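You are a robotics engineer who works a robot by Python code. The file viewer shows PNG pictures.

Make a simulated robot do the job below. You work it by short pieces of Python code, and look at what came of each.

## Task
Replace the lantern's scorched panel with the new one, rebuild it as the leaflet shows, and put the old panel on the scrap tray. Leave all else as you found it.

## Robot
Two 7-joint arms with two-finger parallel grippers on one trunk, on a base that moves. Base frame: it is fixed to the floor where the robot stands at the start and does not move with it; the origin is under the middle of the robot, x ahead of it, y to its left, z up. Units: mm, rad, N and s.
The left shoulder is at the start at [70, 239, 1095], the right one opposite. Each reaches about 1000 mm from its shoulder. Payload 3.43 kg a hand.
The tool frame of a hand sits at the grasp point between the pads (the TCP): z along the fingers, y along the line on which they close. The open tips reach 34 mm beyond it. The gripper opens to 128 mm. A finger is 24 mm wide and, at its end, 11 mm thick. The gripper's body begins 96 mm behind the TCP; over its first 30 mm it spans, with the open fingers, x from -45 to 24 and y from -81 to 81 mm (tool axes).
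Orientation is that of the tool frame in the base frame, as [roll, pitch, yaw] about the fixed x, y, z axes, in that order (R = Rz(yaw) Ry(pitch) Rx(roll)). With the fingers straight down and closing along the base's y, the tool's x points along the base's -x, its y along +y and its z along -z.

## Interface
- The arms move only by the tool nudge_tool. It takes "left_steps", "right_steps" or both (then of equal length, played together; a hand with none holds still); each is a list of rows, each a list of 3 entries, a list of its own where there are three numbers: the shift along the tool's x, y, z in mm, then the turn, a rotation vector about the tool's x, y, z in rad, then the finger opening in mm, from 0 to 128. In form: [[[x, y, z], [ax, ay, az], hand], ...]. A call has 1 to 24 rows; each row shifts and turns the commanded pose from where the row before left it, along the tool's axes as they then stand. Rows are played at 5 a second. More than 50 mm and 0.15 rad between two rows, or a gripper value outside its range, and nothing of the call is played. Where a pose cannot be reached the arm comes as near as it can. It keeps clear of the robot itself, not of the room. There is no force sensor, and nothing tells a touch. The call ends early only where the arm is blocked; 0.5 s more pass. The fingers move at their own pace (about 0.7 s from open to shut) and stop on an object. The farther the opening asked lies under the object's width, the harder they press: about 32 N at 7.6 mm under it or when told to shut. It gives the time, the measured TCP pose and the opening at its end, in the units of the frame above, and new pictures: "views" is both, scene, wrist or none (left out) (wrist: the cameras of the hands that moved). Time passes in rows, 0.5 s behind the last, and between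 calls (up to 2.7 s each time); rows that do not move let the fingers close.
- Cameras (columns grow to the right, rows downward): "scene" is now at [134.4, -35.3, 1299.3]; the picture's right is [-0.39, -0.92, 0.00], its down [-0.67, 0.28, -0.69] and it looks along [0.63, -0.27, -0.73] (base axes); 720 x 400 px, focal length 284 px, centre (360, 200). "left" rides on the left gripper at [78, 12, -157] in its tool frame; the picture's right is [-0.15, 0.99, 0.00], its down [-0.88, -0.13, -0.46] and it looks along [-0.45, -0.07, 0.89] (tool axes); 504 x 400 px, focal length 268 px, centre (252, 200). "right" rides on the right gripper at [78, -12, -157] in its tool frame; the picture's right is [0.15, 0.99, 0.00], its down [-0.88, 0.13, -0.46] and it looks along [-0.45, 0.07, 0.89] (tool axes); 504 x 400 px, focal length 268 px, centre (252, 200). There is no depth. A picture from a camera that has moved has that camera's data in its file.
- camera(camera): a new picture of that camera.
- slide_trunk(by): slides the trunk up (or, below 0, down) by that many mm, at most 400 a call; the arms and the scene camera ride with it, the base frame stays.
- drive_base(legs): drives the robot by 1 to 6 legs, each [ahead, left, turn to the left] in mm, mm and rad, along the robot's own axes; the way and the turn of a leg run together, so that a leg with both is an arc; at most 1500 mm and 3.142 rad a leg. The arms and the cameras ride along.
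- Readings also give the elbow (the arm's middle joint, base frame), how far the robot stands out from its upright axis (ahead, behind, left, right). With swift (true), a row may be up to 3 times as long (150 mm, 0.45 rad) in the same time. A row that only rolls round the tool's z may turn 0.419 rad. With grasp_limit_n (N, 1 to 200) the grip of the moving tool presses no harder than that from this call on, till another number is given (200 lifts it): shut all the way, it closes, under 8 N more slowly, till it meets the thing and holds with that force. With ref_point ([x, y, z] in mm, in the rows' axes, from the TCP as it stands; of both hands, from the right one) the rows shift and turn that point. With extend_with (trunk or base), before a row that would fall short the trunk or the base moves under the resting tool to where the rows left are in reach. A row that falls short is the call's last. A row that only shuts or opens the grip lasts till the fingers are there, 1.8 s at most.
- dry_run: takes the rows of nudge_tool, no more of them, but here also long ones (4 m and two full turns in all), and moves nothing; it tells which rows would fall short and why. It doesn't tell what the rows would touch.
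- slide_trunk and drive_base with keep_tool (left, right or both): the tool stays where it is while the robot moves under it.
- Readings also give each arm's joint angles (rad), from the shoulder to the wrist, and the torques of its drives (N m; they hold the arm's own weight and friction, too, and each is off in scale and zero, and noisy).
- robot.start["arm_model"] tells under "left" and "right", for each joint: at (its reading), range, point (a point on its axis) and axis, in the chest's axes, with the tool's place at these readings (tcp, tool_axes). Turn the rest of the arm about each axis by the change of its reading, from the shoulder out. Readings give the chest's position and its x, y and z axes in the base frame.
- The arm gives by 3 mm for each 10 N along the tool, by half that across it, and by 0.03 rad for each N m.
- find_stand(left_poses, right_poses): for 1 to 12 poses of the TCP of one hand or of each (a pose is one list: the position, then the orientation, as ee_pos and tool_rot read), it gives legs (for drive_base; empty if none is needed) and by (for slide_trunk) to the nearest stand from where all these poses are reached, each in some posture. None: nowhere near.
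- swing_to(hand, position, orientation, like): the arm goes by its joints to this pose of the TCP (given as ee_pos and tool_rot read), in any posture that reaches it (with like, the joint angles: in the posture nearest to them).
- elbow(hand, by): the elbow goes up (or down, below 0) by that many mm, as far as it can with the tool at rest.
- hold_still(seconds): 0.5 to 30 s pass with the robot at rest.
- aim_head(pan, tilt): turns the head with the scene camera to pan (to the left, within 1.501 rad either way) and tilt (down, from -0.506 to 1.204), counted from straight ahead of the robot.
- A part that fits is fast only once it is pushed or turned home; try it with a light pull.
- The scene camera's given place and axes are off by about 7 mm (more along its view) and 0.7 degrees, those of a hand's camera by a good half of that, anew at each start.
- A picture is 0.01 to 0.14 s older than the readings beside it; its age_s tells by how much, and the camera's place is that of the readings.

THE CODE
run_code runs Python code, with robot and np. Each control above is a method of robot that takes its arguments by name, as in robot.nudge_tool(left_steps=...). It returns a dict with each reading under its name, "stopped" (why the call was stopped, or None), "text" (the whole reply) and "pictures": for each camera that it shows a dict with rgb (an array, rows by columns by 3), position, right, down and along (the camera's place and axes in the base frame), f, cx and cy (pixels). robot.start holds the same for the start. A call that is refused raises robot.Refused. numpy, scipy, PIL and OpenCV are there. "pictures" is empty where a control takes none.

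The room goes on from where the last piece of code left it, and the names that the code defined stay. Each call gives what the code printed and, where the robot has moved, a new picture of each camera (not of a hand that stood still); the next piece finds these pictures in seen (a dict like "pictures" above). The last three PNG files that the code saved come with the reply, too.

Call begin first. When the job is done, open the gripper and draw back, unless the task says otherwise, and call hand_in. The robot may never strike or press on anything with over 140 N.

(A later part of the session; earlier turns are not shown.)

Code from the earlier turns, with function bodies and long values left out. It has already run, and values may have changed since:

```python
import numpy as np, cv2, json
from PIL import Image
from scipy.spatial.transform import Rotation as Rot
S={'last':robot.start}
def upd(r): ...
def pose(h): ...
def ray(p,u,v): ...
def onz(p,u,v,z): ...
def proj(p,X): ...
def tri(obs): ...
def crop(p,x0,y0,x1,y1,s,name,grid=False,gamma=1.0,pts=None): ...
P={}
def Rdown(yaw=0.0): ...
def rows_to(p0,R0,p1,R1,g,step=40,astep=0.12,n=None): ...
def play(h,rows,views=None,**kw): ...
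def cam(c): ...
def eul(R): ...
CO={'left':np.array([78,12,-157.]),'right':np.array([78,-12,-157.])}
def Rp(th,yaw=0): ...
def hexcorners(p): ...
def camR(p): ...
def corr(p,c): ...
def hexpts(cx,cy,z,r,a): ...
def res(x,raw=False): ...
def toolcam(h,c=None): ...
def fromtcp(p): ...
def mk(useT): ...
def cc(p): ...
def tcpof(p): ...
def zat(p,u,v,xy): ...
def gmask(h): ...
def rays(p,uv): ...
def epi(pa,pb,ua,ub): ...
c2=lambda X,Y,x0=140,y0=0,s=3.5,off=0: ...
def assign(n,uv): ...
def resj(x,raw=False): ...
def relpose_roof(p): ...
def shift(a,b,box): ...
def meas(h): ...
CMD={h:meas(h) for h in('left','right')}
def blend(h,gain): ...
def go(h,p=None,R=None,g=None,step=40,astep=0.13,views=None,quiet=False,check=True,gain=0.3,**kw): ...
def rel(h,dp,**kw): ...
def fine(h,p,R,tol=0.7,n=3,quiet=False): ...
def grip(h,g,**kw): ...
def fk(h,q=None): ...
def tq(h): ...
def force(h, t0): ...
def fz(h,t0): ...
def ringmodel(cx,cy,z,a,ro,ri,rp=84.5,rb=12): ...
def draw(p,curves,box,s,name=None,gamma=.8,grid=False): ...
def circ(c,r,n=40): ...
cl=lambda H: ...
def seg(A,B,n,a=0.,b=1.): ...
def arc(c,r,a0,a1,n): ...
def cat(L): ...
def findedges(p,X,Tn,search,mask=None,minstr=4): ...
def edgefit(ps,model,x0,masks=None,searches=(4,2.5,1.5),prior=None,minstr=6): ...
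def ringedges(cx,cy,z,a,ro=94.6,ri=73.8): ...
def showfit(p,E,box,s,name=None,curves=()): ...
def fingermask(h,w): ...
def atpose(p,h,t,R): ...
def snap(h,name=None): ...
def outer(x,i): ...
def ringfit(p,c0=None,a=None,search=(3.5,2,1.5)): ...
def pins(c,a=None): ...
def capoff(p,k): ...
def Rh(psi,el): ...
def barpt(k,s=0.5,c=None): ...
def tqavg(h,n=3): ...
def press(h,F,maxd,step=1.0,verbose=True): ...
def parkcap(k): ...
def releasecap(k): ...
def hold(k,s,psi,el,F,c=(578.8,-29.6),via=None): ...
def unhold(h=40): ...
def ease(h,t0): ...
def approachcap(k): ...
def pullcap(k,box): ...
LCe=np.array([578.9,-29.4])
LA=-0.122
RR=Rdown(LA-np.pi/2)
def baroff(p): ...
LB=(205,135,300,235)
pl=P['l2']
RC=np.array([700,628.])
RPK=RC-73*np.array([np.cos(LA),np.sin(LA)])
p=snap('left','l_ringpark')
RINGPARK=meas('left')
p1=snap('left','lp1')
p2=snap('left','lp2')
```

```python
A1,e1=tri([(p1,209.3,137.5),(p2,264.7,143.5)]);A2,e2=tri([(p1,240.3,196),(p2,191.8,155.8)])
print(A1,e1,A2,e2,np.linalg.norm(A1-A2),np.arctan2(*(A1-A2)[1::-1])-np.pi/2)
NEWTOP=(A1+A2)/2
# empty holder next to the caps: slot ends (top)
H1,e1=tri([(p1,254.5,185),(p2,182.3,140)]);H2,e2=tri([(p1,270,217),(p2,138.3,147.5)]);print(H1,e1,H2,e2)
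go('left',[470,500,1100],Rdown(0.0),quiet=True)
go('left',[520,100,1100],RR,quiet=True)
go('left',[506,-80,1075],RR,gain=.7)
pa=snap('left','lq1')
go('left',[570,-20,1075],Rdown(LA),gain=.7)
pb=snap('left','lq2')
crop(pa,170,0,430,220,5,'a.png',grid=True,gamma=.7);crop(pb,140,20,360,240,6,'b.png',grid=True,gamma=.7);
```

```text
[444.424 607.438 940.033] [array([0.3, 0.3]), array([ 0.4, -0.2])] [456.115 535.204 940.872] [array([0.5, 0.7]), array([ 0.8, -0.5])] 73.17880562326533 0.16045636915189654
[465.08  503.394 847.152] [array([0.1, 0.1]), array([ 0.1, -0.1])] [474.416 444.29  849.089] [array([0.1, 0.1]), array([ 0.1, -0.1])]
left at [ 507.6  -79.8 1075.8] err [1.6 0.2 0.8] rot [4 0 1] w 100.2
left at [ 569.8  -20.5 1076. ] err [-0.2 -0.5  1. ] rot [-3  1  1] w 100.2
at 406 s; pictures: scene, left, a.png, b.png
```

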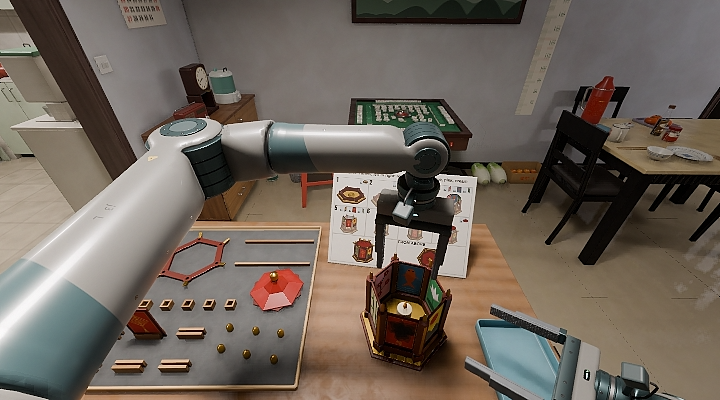

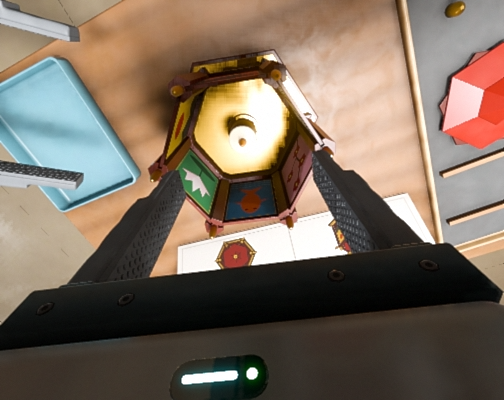

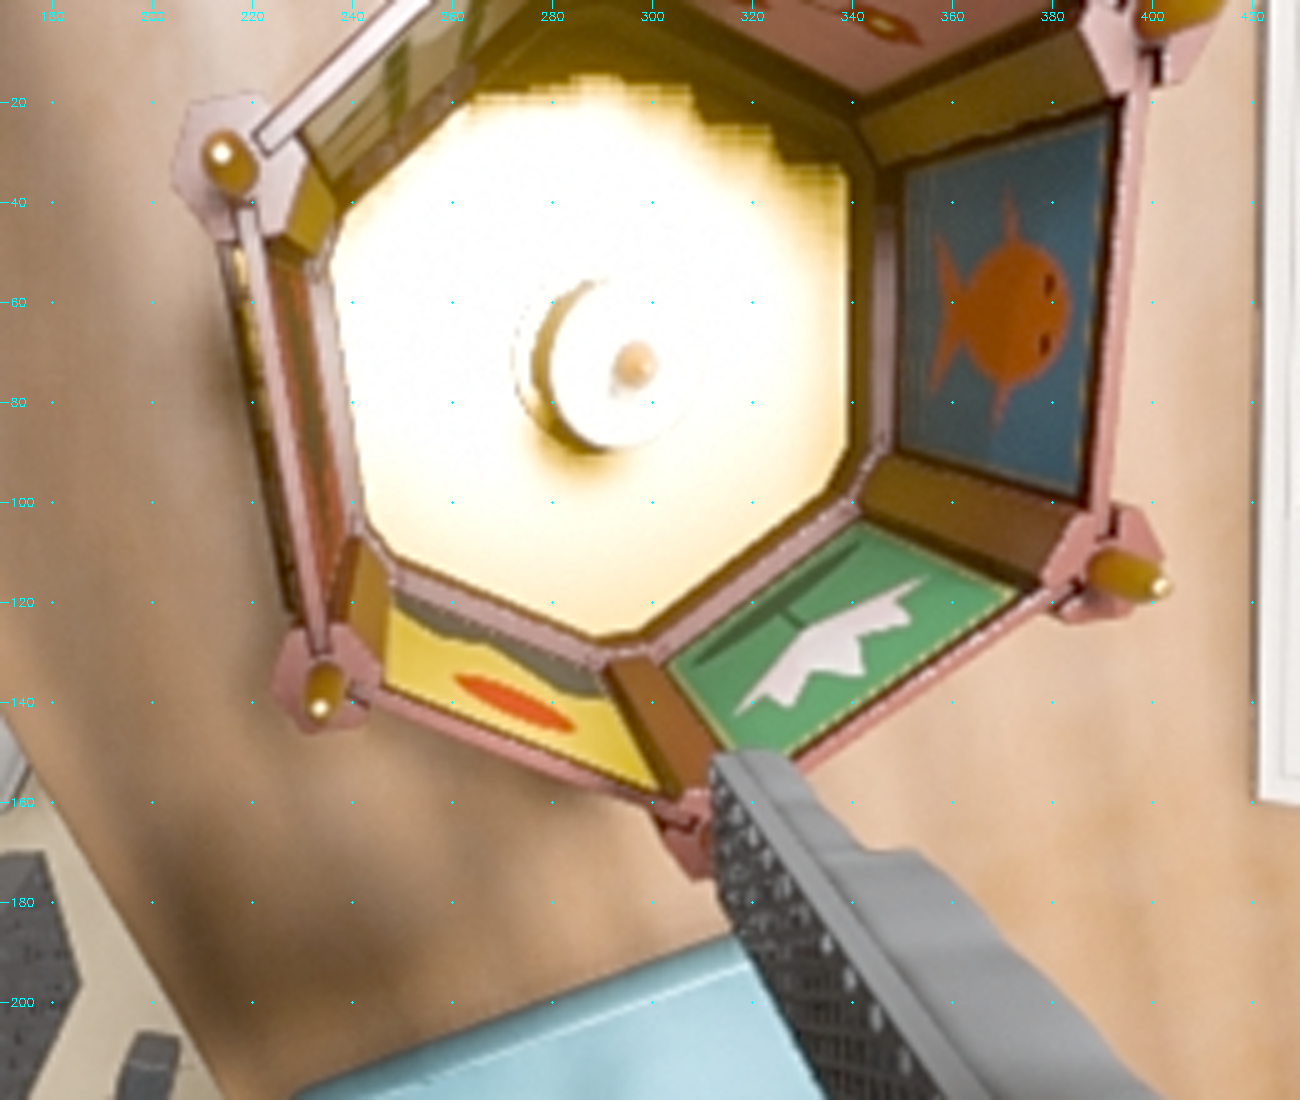

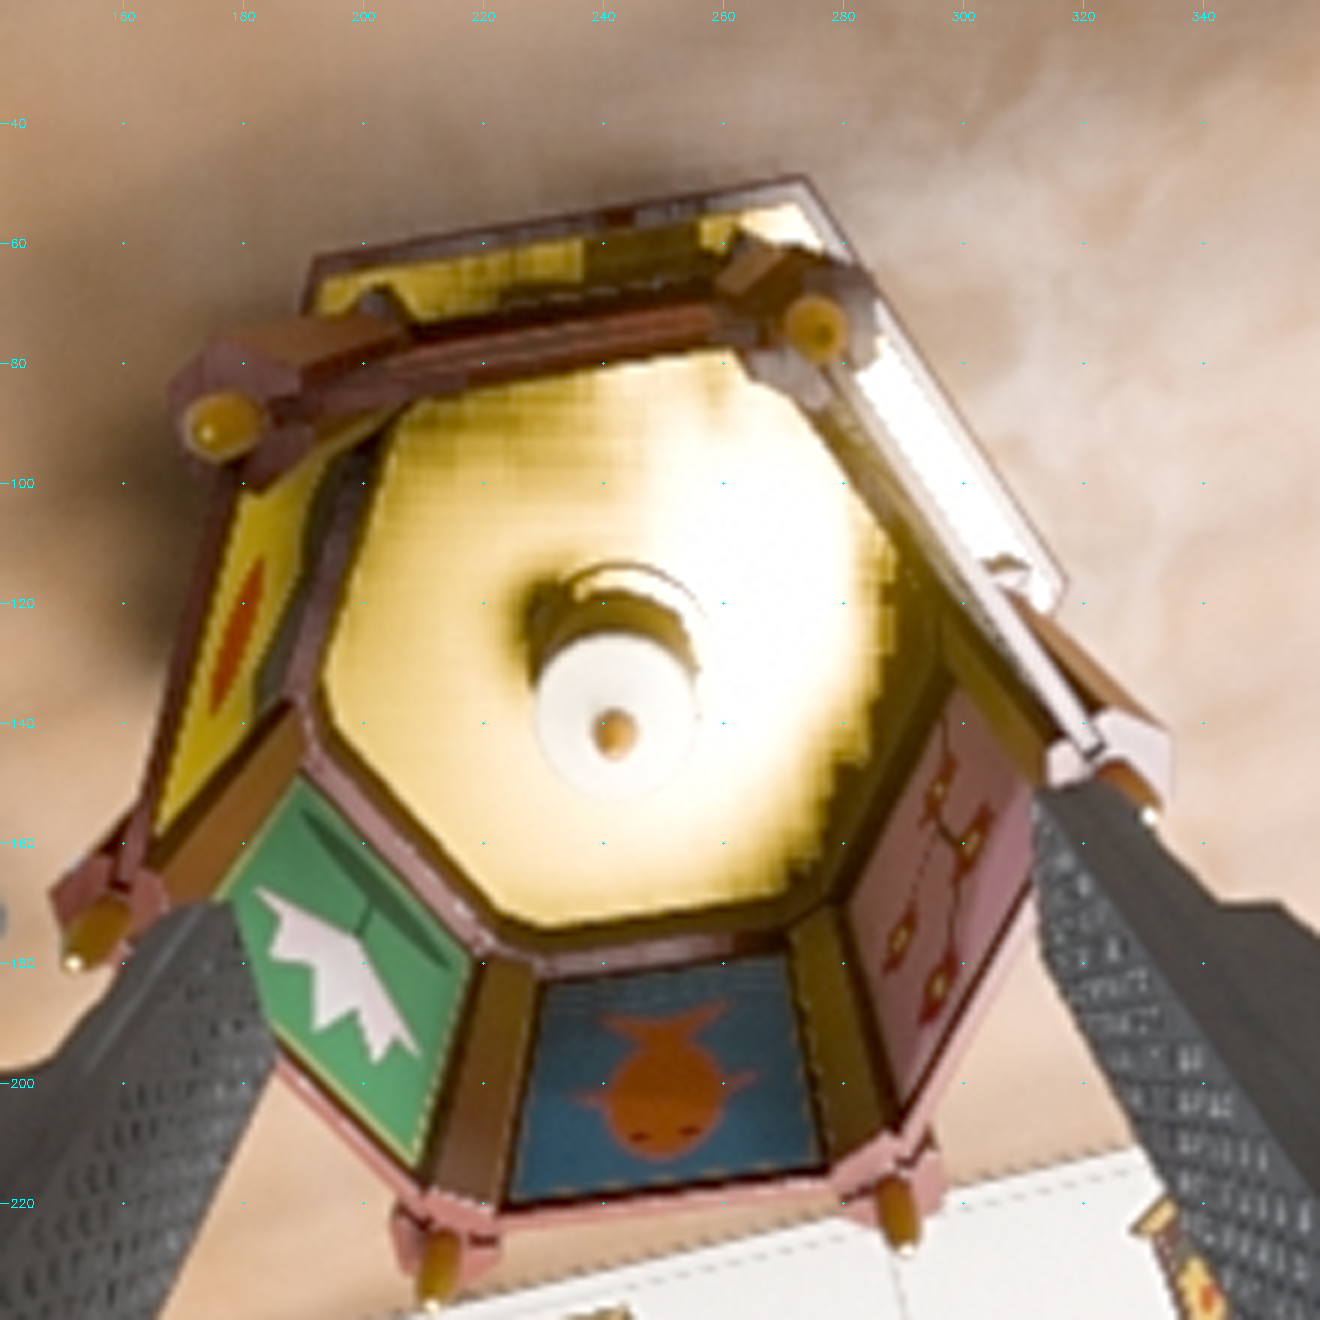

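```python
print(onz(pa,218.7,41.5,978),onz(pa,233.5,130,978),onz(pb,184,87.7,978),onz(pb,265,75,978))
tp={2:[(pa,213.7,30),(pb,276.3,74.8)],3:[(pa,233.3,141),(pb,174.3,91.3)],5:[(pa,401.5,116.7),(pb,211.3,237)]}
for k,v in tp.items():print(k,tri(v),pins(LCe)[k])
q=snap('right');print(zat(q,*c2(1290-880,532,145,0,4),barpt(3,.5,LCe)[:2]))
B=barpt(2,0.5,LCe)
go('left',[*B[:2],1060],RR,g=24,gain=.7)
go('left',[*B[:2],992],RR,step=10,gain=.7)
fine('left',[*B[:2],992],RR)
p=snap('left','lq3');q0=snap('right')
Pp=pins(LCe);u=(Pp[3]-Pp[2])/np.linalg.norm(Pp[3]-Pp[2]);nrm=np.array([np.cos(LA),np.sin(LA),0])
c0=np.r_[B[:2],978]
rect=np.array([c0+a*u+b*nrm for a,b in((-37,-1.6),(37,-1.6),(37,1.6),(-37,1.6),(-37,-1.6))])
Image.fromarray(np.hstack([draw(p,[rect],(200,100,300,250),7),crop(q0,145,40,265,190,7,None,gamma=.7)])).save('a.png')
```

```text
[510.014  15.381 978.   ] [500.594 -57.245 978.   ] [500.415 -59.293 978.   ] [509.339  12.512 978.   ]
2 (array([ 510.467,   20.886, 1000.941]), [array([0. , 0.9]), array([0.7, 0. ])]) [511.646  21.261 987.2  ]
3 (array([ 500.453,  -61.636, 1002.633]), [array([0. , 0.2]), array([ 0.3, -0. ])]) [501.399 -62.313 987.2  ]
5 (array([ 643.705,  -79.739, 1002.245]), [array([-0.1,  0.7]), array([ 0.5, -0. ])]) [646.154 -80.061 987.2  ]
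[541.043 -91.249 972.666]
left at [ 506.3  -20.  1060.7] err [-0.2  0.5  0.7] rot [ 0  3 -4] w 24.5
left at [507.8 -19.6 992. ] err [1.3 0.9 0. ] rot [ 0  3 -2] w 24.5
left fine 2 [506.9 -20.6 991.3] err [ 0.3 -0.  -0.7] [ 4  7 -2]
at 412 s; pictures: scene, left, a.png
```

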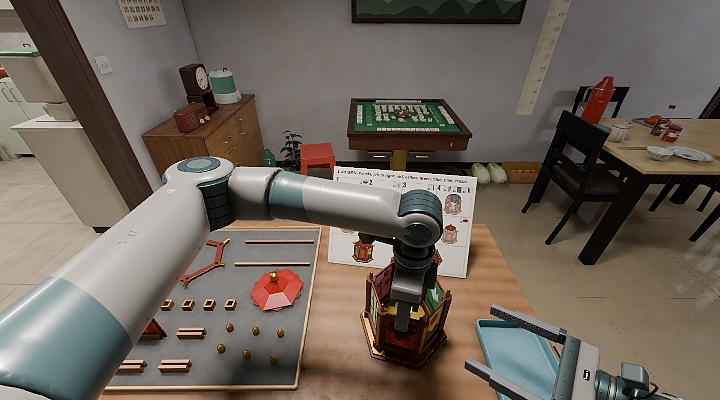

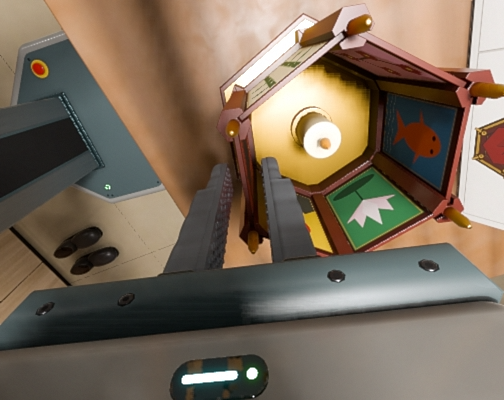

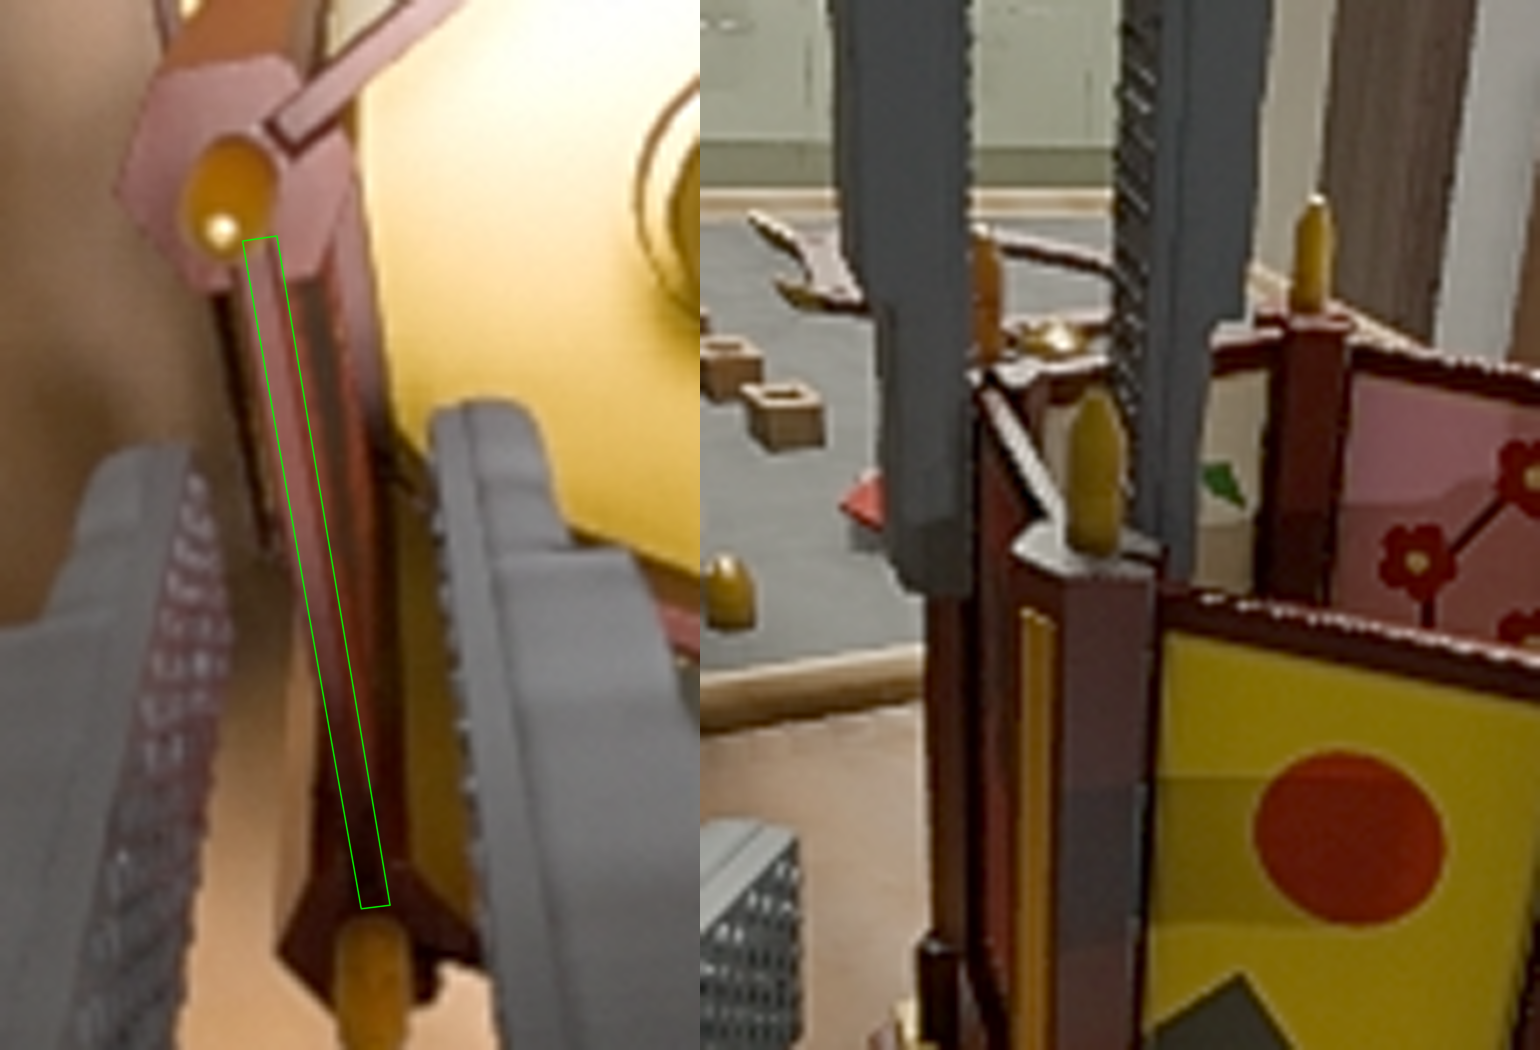

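```python
def paneltop(p,c,ang,z,th=3.2,a=-0.42,b=0.42,search=(2.5,1.5),w=None):
    # fits the sideways offset and the direction of a panel's top edge
    def model(x,i):
        n=np.array([np.cos(x[1]),np.sin(x[1]),0]);u=np.array([-n[1],n[0],0]);cc_=np.r_[c[:2],z]+n*x[0]
        return cat([seg(cc_+s*n*th/2+a*74*u,cc_+s*n*th/2+b*74*u,24) for s in(-1,1)])
    x,e,E=edgefit(p,model,[0,ang],fingermask(p['hand'],p['w'] if w is None else w),searches=search,minstr=4)
    n=np.array([np.cos(x[1]),np.sin(x[1]),0]);C=np.r_[c[:2],z]+n*x[0]
    print('top edge',C.round(2),'ang',round(x[1],4),'e',round(e,2),E[0][2].sum(),'in tool',(p['R'].T@(C-p['tcp'])).round(2),'rel ang',round(float(np.arcsin((p['R'].T@n)[0])),4))
    return C,x[1],E
for i in range(4):
    p=snap('left');C,a,E=paneltop(p,B,LA,978);o=p['R'].T@(C-p['tcp'])
    if abs(o[1]-0.2)<0.35:break
    rel('left',p['R']@[0,o[1]-0.2,0],quiet=True)
t0=tqavg('left',2);q0=snap('right')
grip('left',0,grasp_limit_n=25)
PG=meas('left');p=snap('left','l_oldg');print(force('left',t0),PG[0],Rot.from_matrix(PG[1]@RR.T).as_rotvec())
print(shift(q0,snap('right'),LB))
for i in range(6):
    rel('left',[0,0,1.0],quiet=True);q=snap('right');sh=shift(q0,q,LB)[0]
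    f=force('left',t0);print(pose('left')[0],f.round(1),sh.round(1))
    if np.abs(sh).max()>0.9:break
Image.fromarray(np.hstack([crop(q0,145,40,355,260,4,None,gamma=.7),crop(q,145,40,355,260,4,None,gamma=.7)])).save('a.png')
```

```text
top edge [505.62 -20.42 978.  ] ang -0.1182 e 0.25 40 in tool [-0.05 -1.16 13.33] rel ang 0.0059
top edge [505.84 -20.45 978.  ] ang -0.1168 e 0.24 46 in tool [ 1.37 -0.1  12.68] rel ang 0.0066
left width 2.2 pos [505.7, -21.6, 990.9]
[ 0.578  0.188 -0.521] [505.527 -20.946 991.503] [ 0.005  0.008 -0.001]
(array([-0.089,  0.104]), 0.9977441337910298)
[507.1 -21.5 993.3] [ 0.8  0.3 -0.8] [-0.1  0.1]
[505.5 -21.  993.5] [ 0.7  0.  -1.3] [-0.1  0. ]
[505.9 -20.5 995.6] [ 0.4 -0.1 -0.8] [-0.1  0.1]
[505.9 -20.3 995.7] [0.5 0.2 0. ] [-0.1  0.1]
[506.5 -20.8 997.4] [ 0.5 -0.1 -0.9] [-0.1  0. ]
[506.5 -20.8 997.4] [0.1 0.4 0.7] [-0.   0.1]
at 417 s; pictures: scene, left, a.png
```

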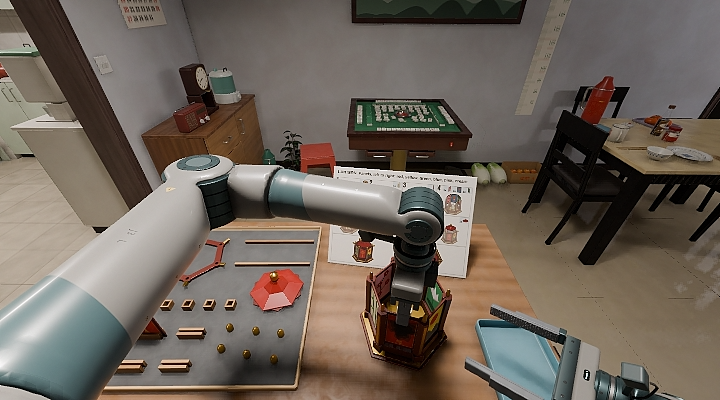

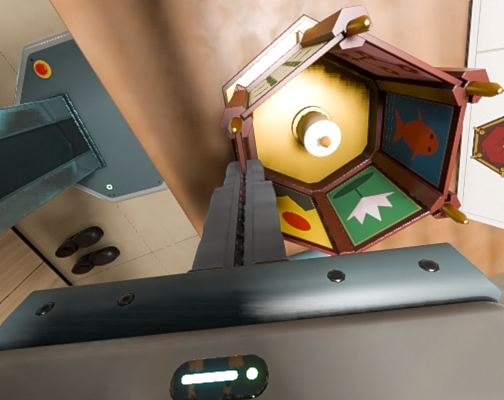

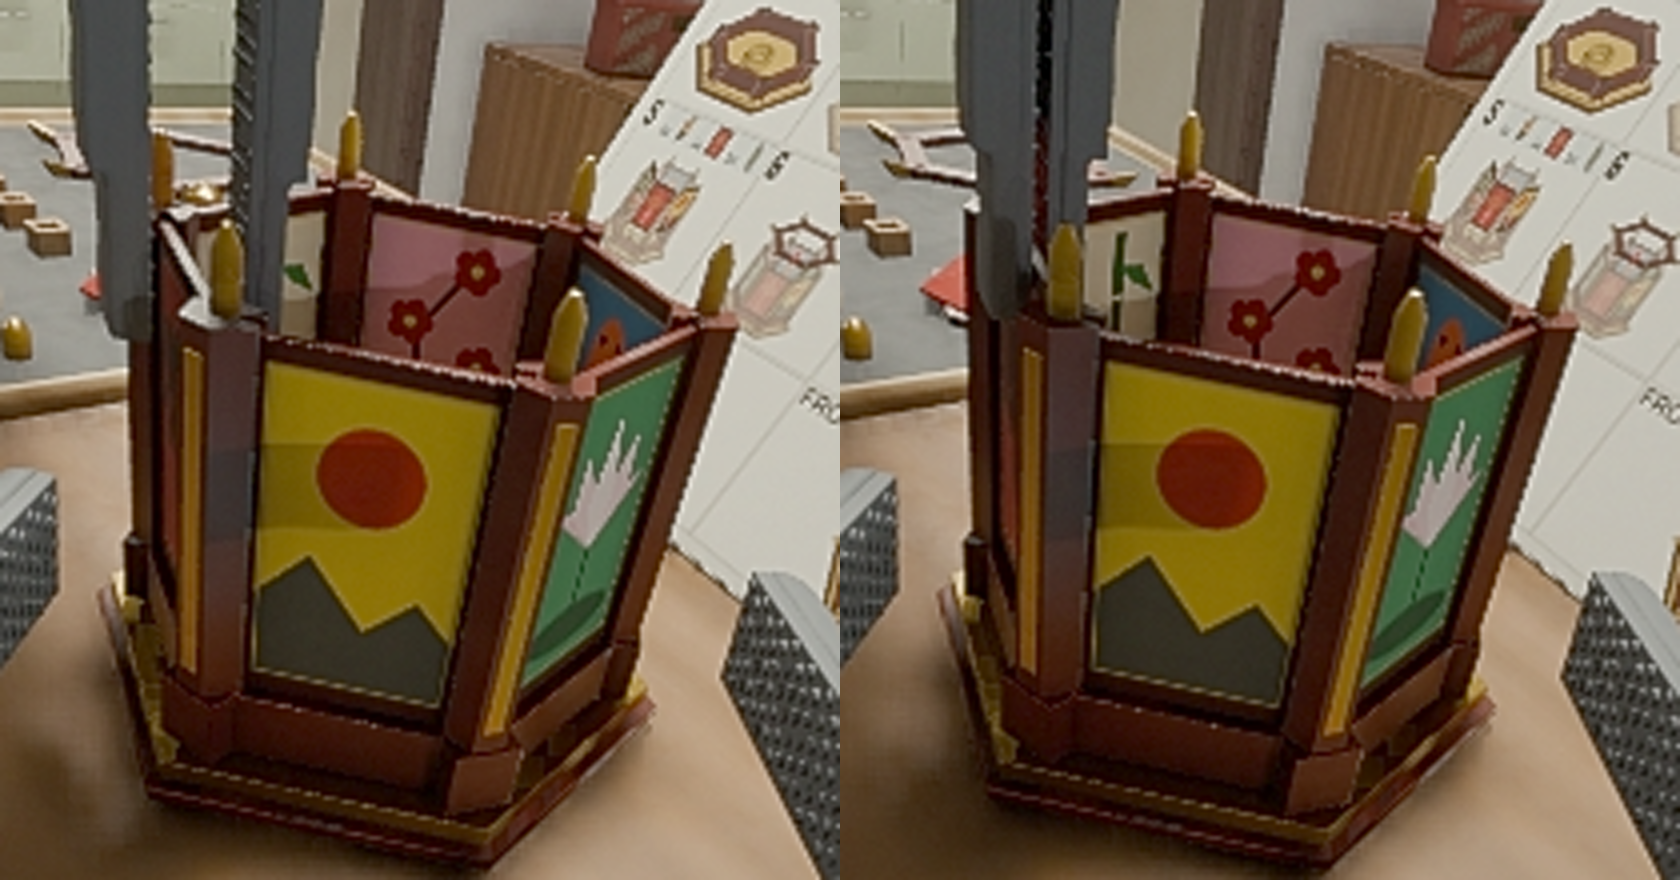

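```python
M_=np.array([504,-35,978.])
def obspose(psi,el,dist,dz,M_=M_):
    R=Rh(psi,el);C=M_-dist*np.array([np.cos(np.radians(psi)),np.sin(np.radians(psi)),0])+[0,0,dz]
    return C-R@CO['right'],R
for a in((50,25,205,90),(55,25,205,90),(50,30,200,100),(45,30,200,100),(55,30,200,100)):
    T_,R_=obspose(*a);print(a,T_,T_+R_@[12,0,34],robot.dry_run(right_steps=rows_to(*CMD['right'],T_,R_,0))['text'][:150])
```

```text
(50, 25, 205, 90) [ 451.695 -116.004  930.957] [474.762 -88.514 927.464] every row is in reach
(55, 25, 205, 90) [ 458.954 -120.254  930.957] [479.537 -90.858 927.464] every row is in reach
(50, 30, 200, 100) [ 446.964 -121.642  931.95 ] [469.747 -94.49  925.342] every row is in reach
(45, 30, 200, 100) [ 439.629 -116.341  931.95 ] [464.693 -91.278 925.342] every row is in reach
(55, 30, 200, 100) [ 454.732 -126.283  931.95 ] [475.062 -97.249 925.342] every row is in reach
at 417 s; pictures: scene
```

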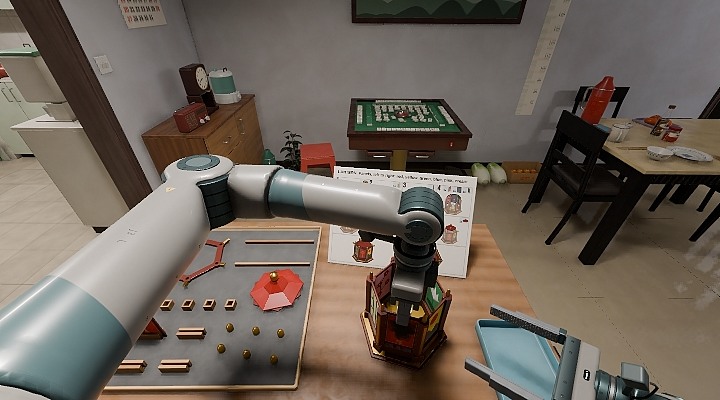

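```python
grip('right',0)
T_,R_=obspose(45,30,200,100)
go('right',T_-R_[:,2]*20,R_,step=15,astep=0.07,gain=.7)
go('right',T_,R_,step=10,gain=.7)
print(S['last']['right_joint angles'],force('left',t0))
q0=snap('right','r_old0');LB=(265,50,380,200)
for i in range(9):
    rel('left',[0,0,10],step=3.4,quiet=True);q=snap('right');sh=shift(q0,q,LB)[0]
    f=force('left',t0);t,R1=meas('left');print(t.round(1),(Rot.from_matrix(R1@RR.T).as_rotvec()*1000).round(),f.round(1),sh.round(1))
    if np.abs(sh).max()>1.5:break
Image.fromarray(np.hstack([crop(q0,160,0,400,220,3.5,None,gamma=.7),crop(q,160,0,400,220,3.5,None,gamma=.7)])).save('a.png')
```

```text
right width 0.0 pos [483.4, -198.6, 974.6]
Traceback (most recent call last):
  File "code61", line 4, in <module>
    go('right',T_-R_[:,2]*20,R_,step=15,astep=0.07,gain=.7)
    ~~^^^^^^^^^^^^^^^^^^^^^^^^^^^^^^^^^^^^^^^^^^^^^^^^^^^^^
  File "code24", line 25, in go
    if 'every row is in reach' not in d['text']: raise RuntimeError(d['text'])
                                                 ^^^^^^^^^^^^^^^^^^^^^^^^^^^^^
RuntimeError: right hand would fall short: row 7 (row 7: joint 4 at its end (1 is at the shoulder); short by 7.0 mm and 0.035 rad; the last pose is in reach with the trunk moved by 50.0 mm; with extend_with the robot looks for a place from which the rows are in reach)
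at 419 s; pictures: scene, right
```

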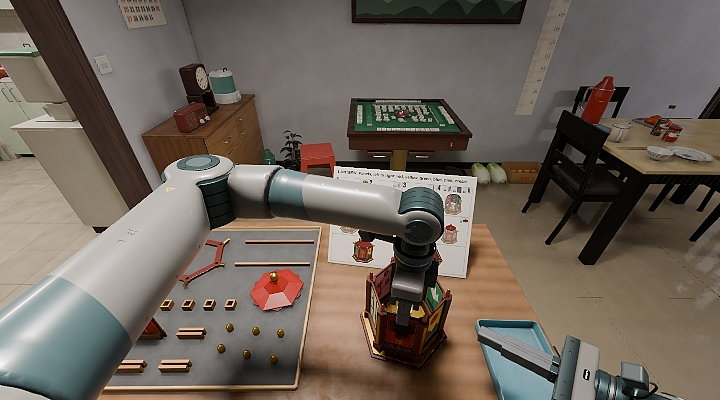

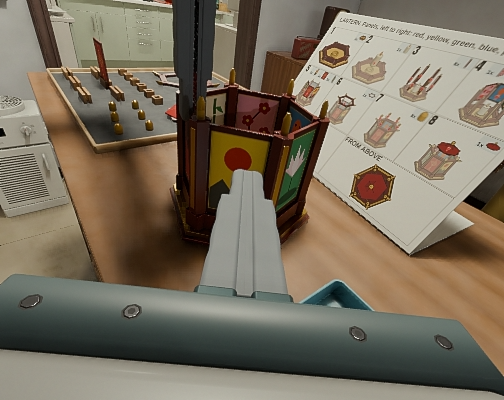

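```python
T_,R_=obspose(50,25,205,90)
go('right',T_,R_,step=12,astep=0.05,gain=.7)
print(S['last']['right_joint angles'],force('left',t0))
q0=snap('right','r_old0');LB=(285,60,380,190)
for i in range(9):
    rel('left',[0,0,10],step=3.4,quiet=True);q=snap('right');sh=shift(q0,q,LB)[0]
    f=force('left',t0);t,R1=meas('left');print(t.round(1),(Rot.from_matrix(R1@RR.T).as_rotvec()*1000).round(),f.round(1),sh.round(1))
    if np.abs(sh).max()>1.5:break
Image.fromarray(np.hstack([crop(q0,160,0,400,220,3.5,None,gamma=.7),crop(q,160,0,400,220,3.5,None,gamma=.7)])).save('a.png')
```

```text
right at [ 452.2 -115.5  931.5] err [0.5 0.5 0.6] rot [ 2 -2  4] w 0.0
[0.298, 0.99, -0.967, 2.416, 0.239, -0.583, -2.555] [0.515 0.168 0.463]
[ 504.7  -20.9 1007.4] [ 5.  7. -0.] [ 0.9  0.  -0.8] [ 0.1 -0. ]
[ 506.1  -20.8 1017.8] [ 5.  7. -2.] [0.4 0.2 0.2] [-0.3 -0.3]
[ 505.5  -22.  1027. ] [ 4.  8. -1.] [ 0.5  0.  -0.2] [ 0.2 -0.1]
[ 506.   -21.1 1037.1] [ 5.  7. -1.] [ 0.3  0.5 -0.3] [ 0.1 -0. ]
[ 506.   -21.8 1046.4] [ 4.  8. -2.] [ 0.2 -0.2 -1.1] [ 0.2 -0.2]
[ 505.2  -20.7 1056.3] [ 5.  8. -2.] [ 0.4 -0.3 -0.9] [ 0.1 -0.2]
[ 505.4  -21.7 1067.1] [ 5.  8. -3.] [ 0.1 -0.2 -1. ] [ 0.1 -0.2]
[ 504.9  -21.5 1077.3] [ 6.  9. -2.] [-0.1  0.2 -1.1] [ 0.2 -0. ]
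[ 505.7  -21.2 1086.7] [ 4.  7. -1.] [ 0.  -0.1 -1.2] [ 0.2 -0.2]
at 429 s; pictures: scene, right, left, a.png
```

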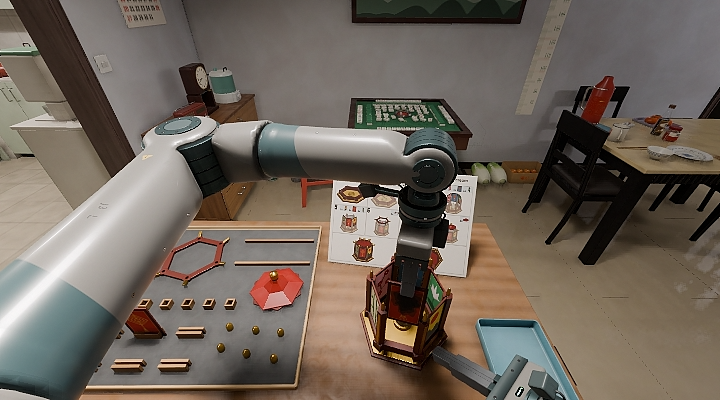

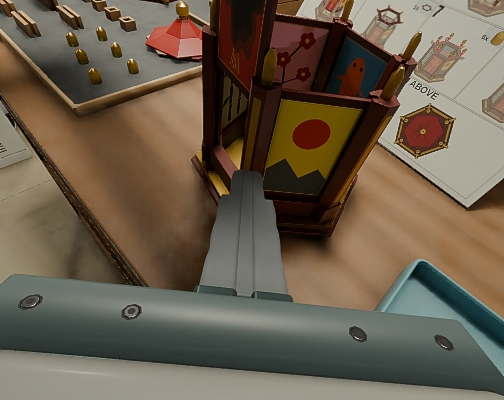

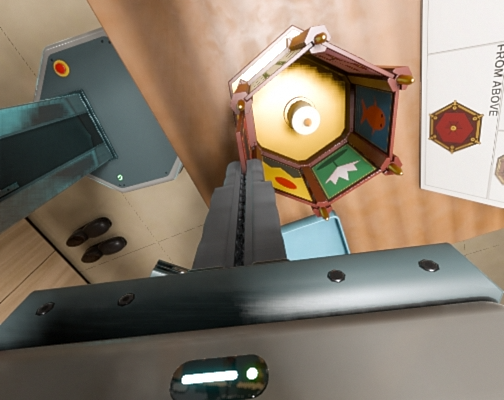

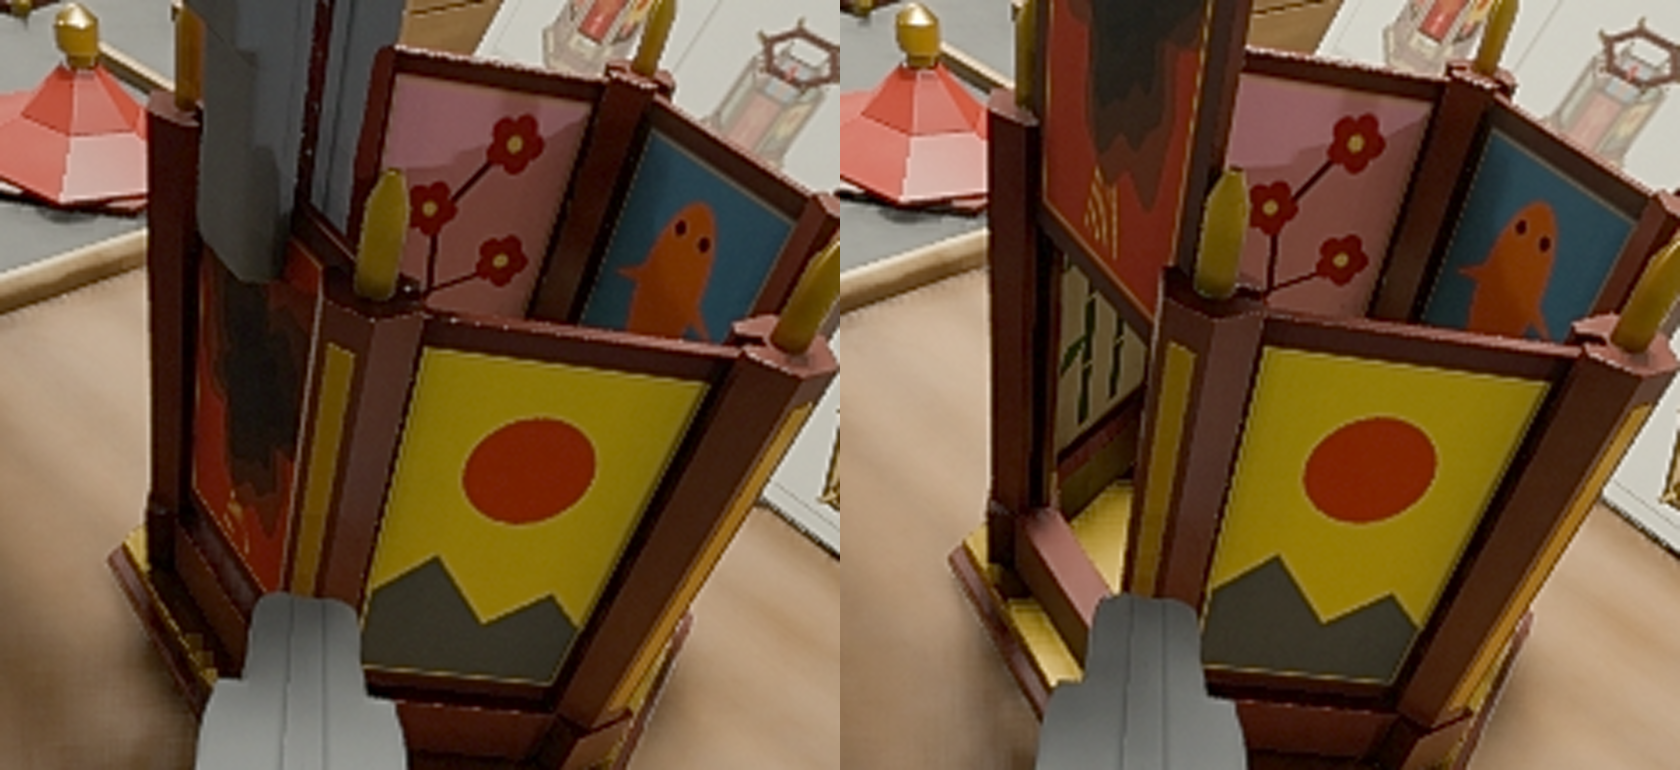

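```python
OLD=[]
for i in range(9):
    rel('left',[0,0,4],step=2,quiet=True);q=snap('right');p=snap('left');sh=shift(q0,q,LB)[0]
    OLD.append((p,q));print(i,p['tcp'].round(1),(Rot.from_matrix(p['R']@RR.T).as_rotvec()*1000).round(),force('left',t0).round(1),sh.round(1))
    if np.abs(sh).max()>1.5:break
ims=[crop(q,195,0,290,110,5.5,None,gamma=.55) for p,q in OLD[3:]]
Image.fromarray(np.vstack([np.hstack(ims[:3]),np.hstack(ims[3:6])])).save('a.png')
Image.fromarray(np.hstack([crop(OLD[i][0],220,75,270,175,8,None,gamma=.7) for i in(2,4,6,8)])).save('b.png')
```

```text
0 [ 505.7  -20.9 1091.3] [ 5.  8. -2.] [ 0.1 -0.1 -0.8] [ 0.2 -0.2]
1 [ 506.2  -21.6 1094.3] [ 6.  8. -2.] [ 0.1 -0.1 -0.8] [ 0.1 -0.2]
2 [ 505.8  -21.8 1097.7] [ 5.  8. -2.] [-0.3 -0.3 -0.6] [ 0.1 -0.2]
3 [ 505.   -21.7 1102.4] [ 6.  8. -1.] [-0.1 -0.2 -0.8] [ 0.1 -0.2]
4 [ 505.6  -21.3 1106.3] [ 6.  8. -2.] [ 0.  -0.2 -1.3] [ 0.1 -0.2]
5 [ 505.8  -21.  1110.5] [ 5.  8. -2.] [-0.6  0.3 -0.2] [ 0.2 -0.2]
6 [ 507.1  -23.4 1115.2] [ 4.  9. -1.] [-0.1 -0.2 -0.8] [ 0.1 -0.2]
7 [ 505.9  -21.7 1118. ] [ 5.  8. -2.] [-0.3 -0.1 -0.4] [ 0.2 -0.2]
8 [ 506.4  -21.8 1121.8] [ 5.  8. -2.] [-0.2 -0.1 -1.5] [ 0.1 -0.3]
at 436 s; pictures: scene, left, a.png, b.png
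```

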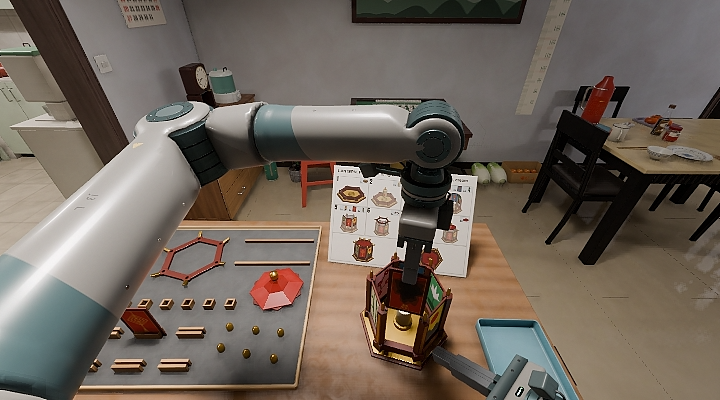

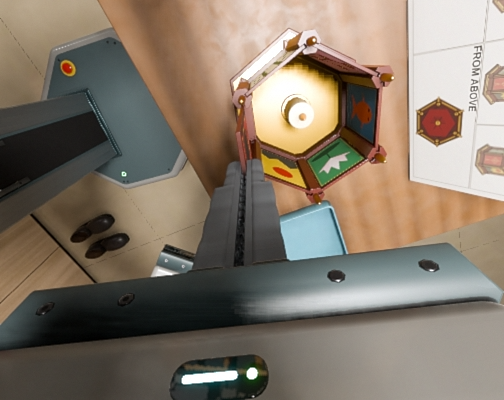

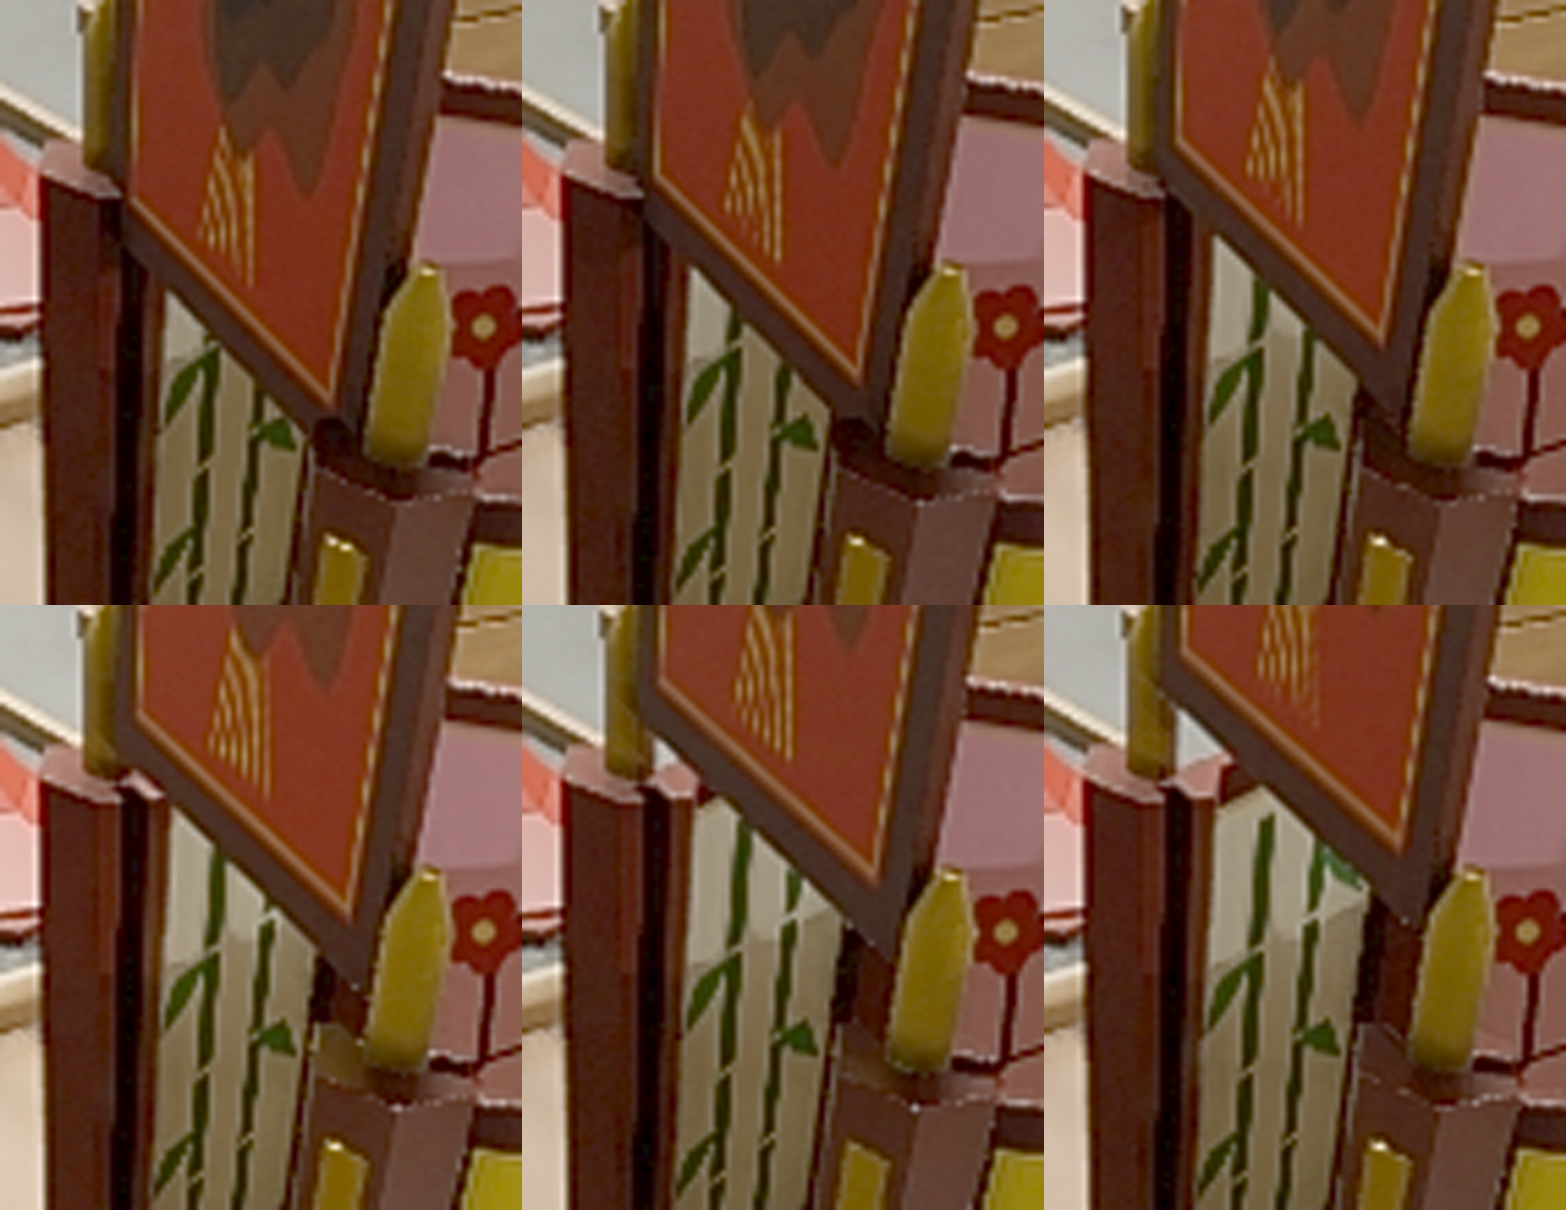

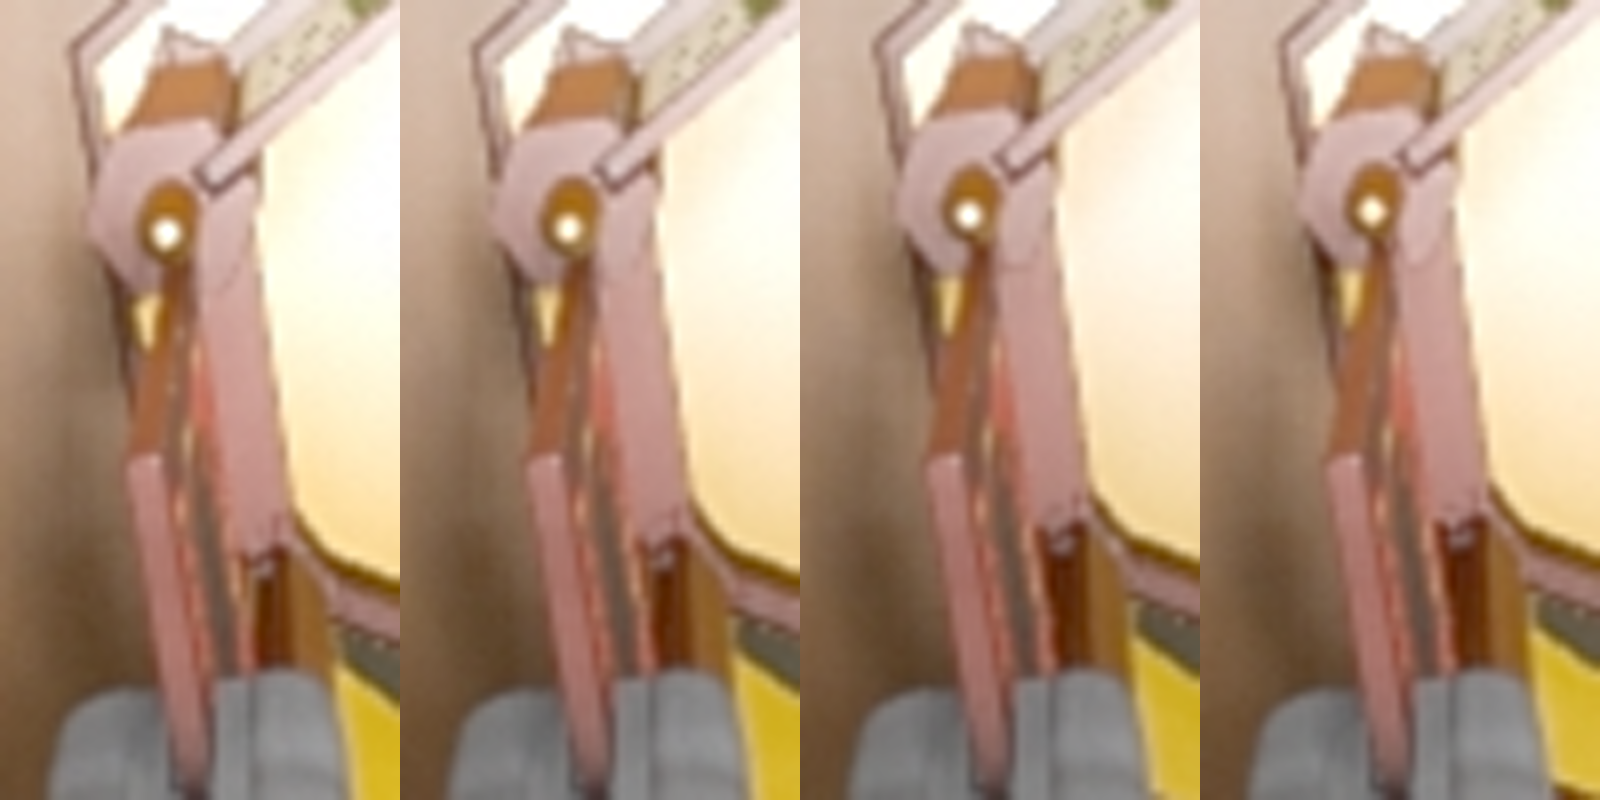

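```python
rel('left',[0,0,40],step=6)
P['r_empty']=snap('right');P['l_oldheld']=snap('left')
HA=0.152;RH=Rdown(HA-np.pi/2)
HC=(H1+H2)/2
go('left',[480,250,1160],RR,step=30,quiet=True)
go('left',[*HC[:2],1100],RH,step=30,gain=.7)
go('left',[*HC[:2],1000],RH,step=20,gain=.7)
fine('left',[*HC[:2],992],RH)
p=snap('left','lh1')
def panelbox(t,R,x0=0,top=13.3,h=118):
    c=lambda x,y,z:t+R@[x0+x,y,z]
    return [np.array([c(-37,-1.6,z),c(37,-1.6,z),c(37,1.6,z),c(-37,1.6,z),c(-37,-1.6,z)]) for z in(top,top+h)]
draw(p,panelbox(p['tcp'],p['R'],1.0),(205,70,285,180),10,'a.png',grid=10);
crop(P['r_empty'],180,0,320,130,8,'b.png',gamma=.5,grid=10);
```

```text
left at [ 505.7  -21.9 1161.7] err [ 0.2 -1.5 -1.6] rot [1 1 1] w 2.2
left at [ 470.4  475.1 1097.5] err [ 0.7  1.3 -2.5] rot [-1  1 -4] w 2.2
left at [ 470.2  472.5 1000.1] err [ 0.5 -1.3  0.1] rot [-1  2 -4] w 2.2
left fine 2 [470.1 474.1 992.2] err [0.3 0.3 0.2] [ 7 -4  4]
at 447 s; pictures: scene, left, a.png, b.png
```

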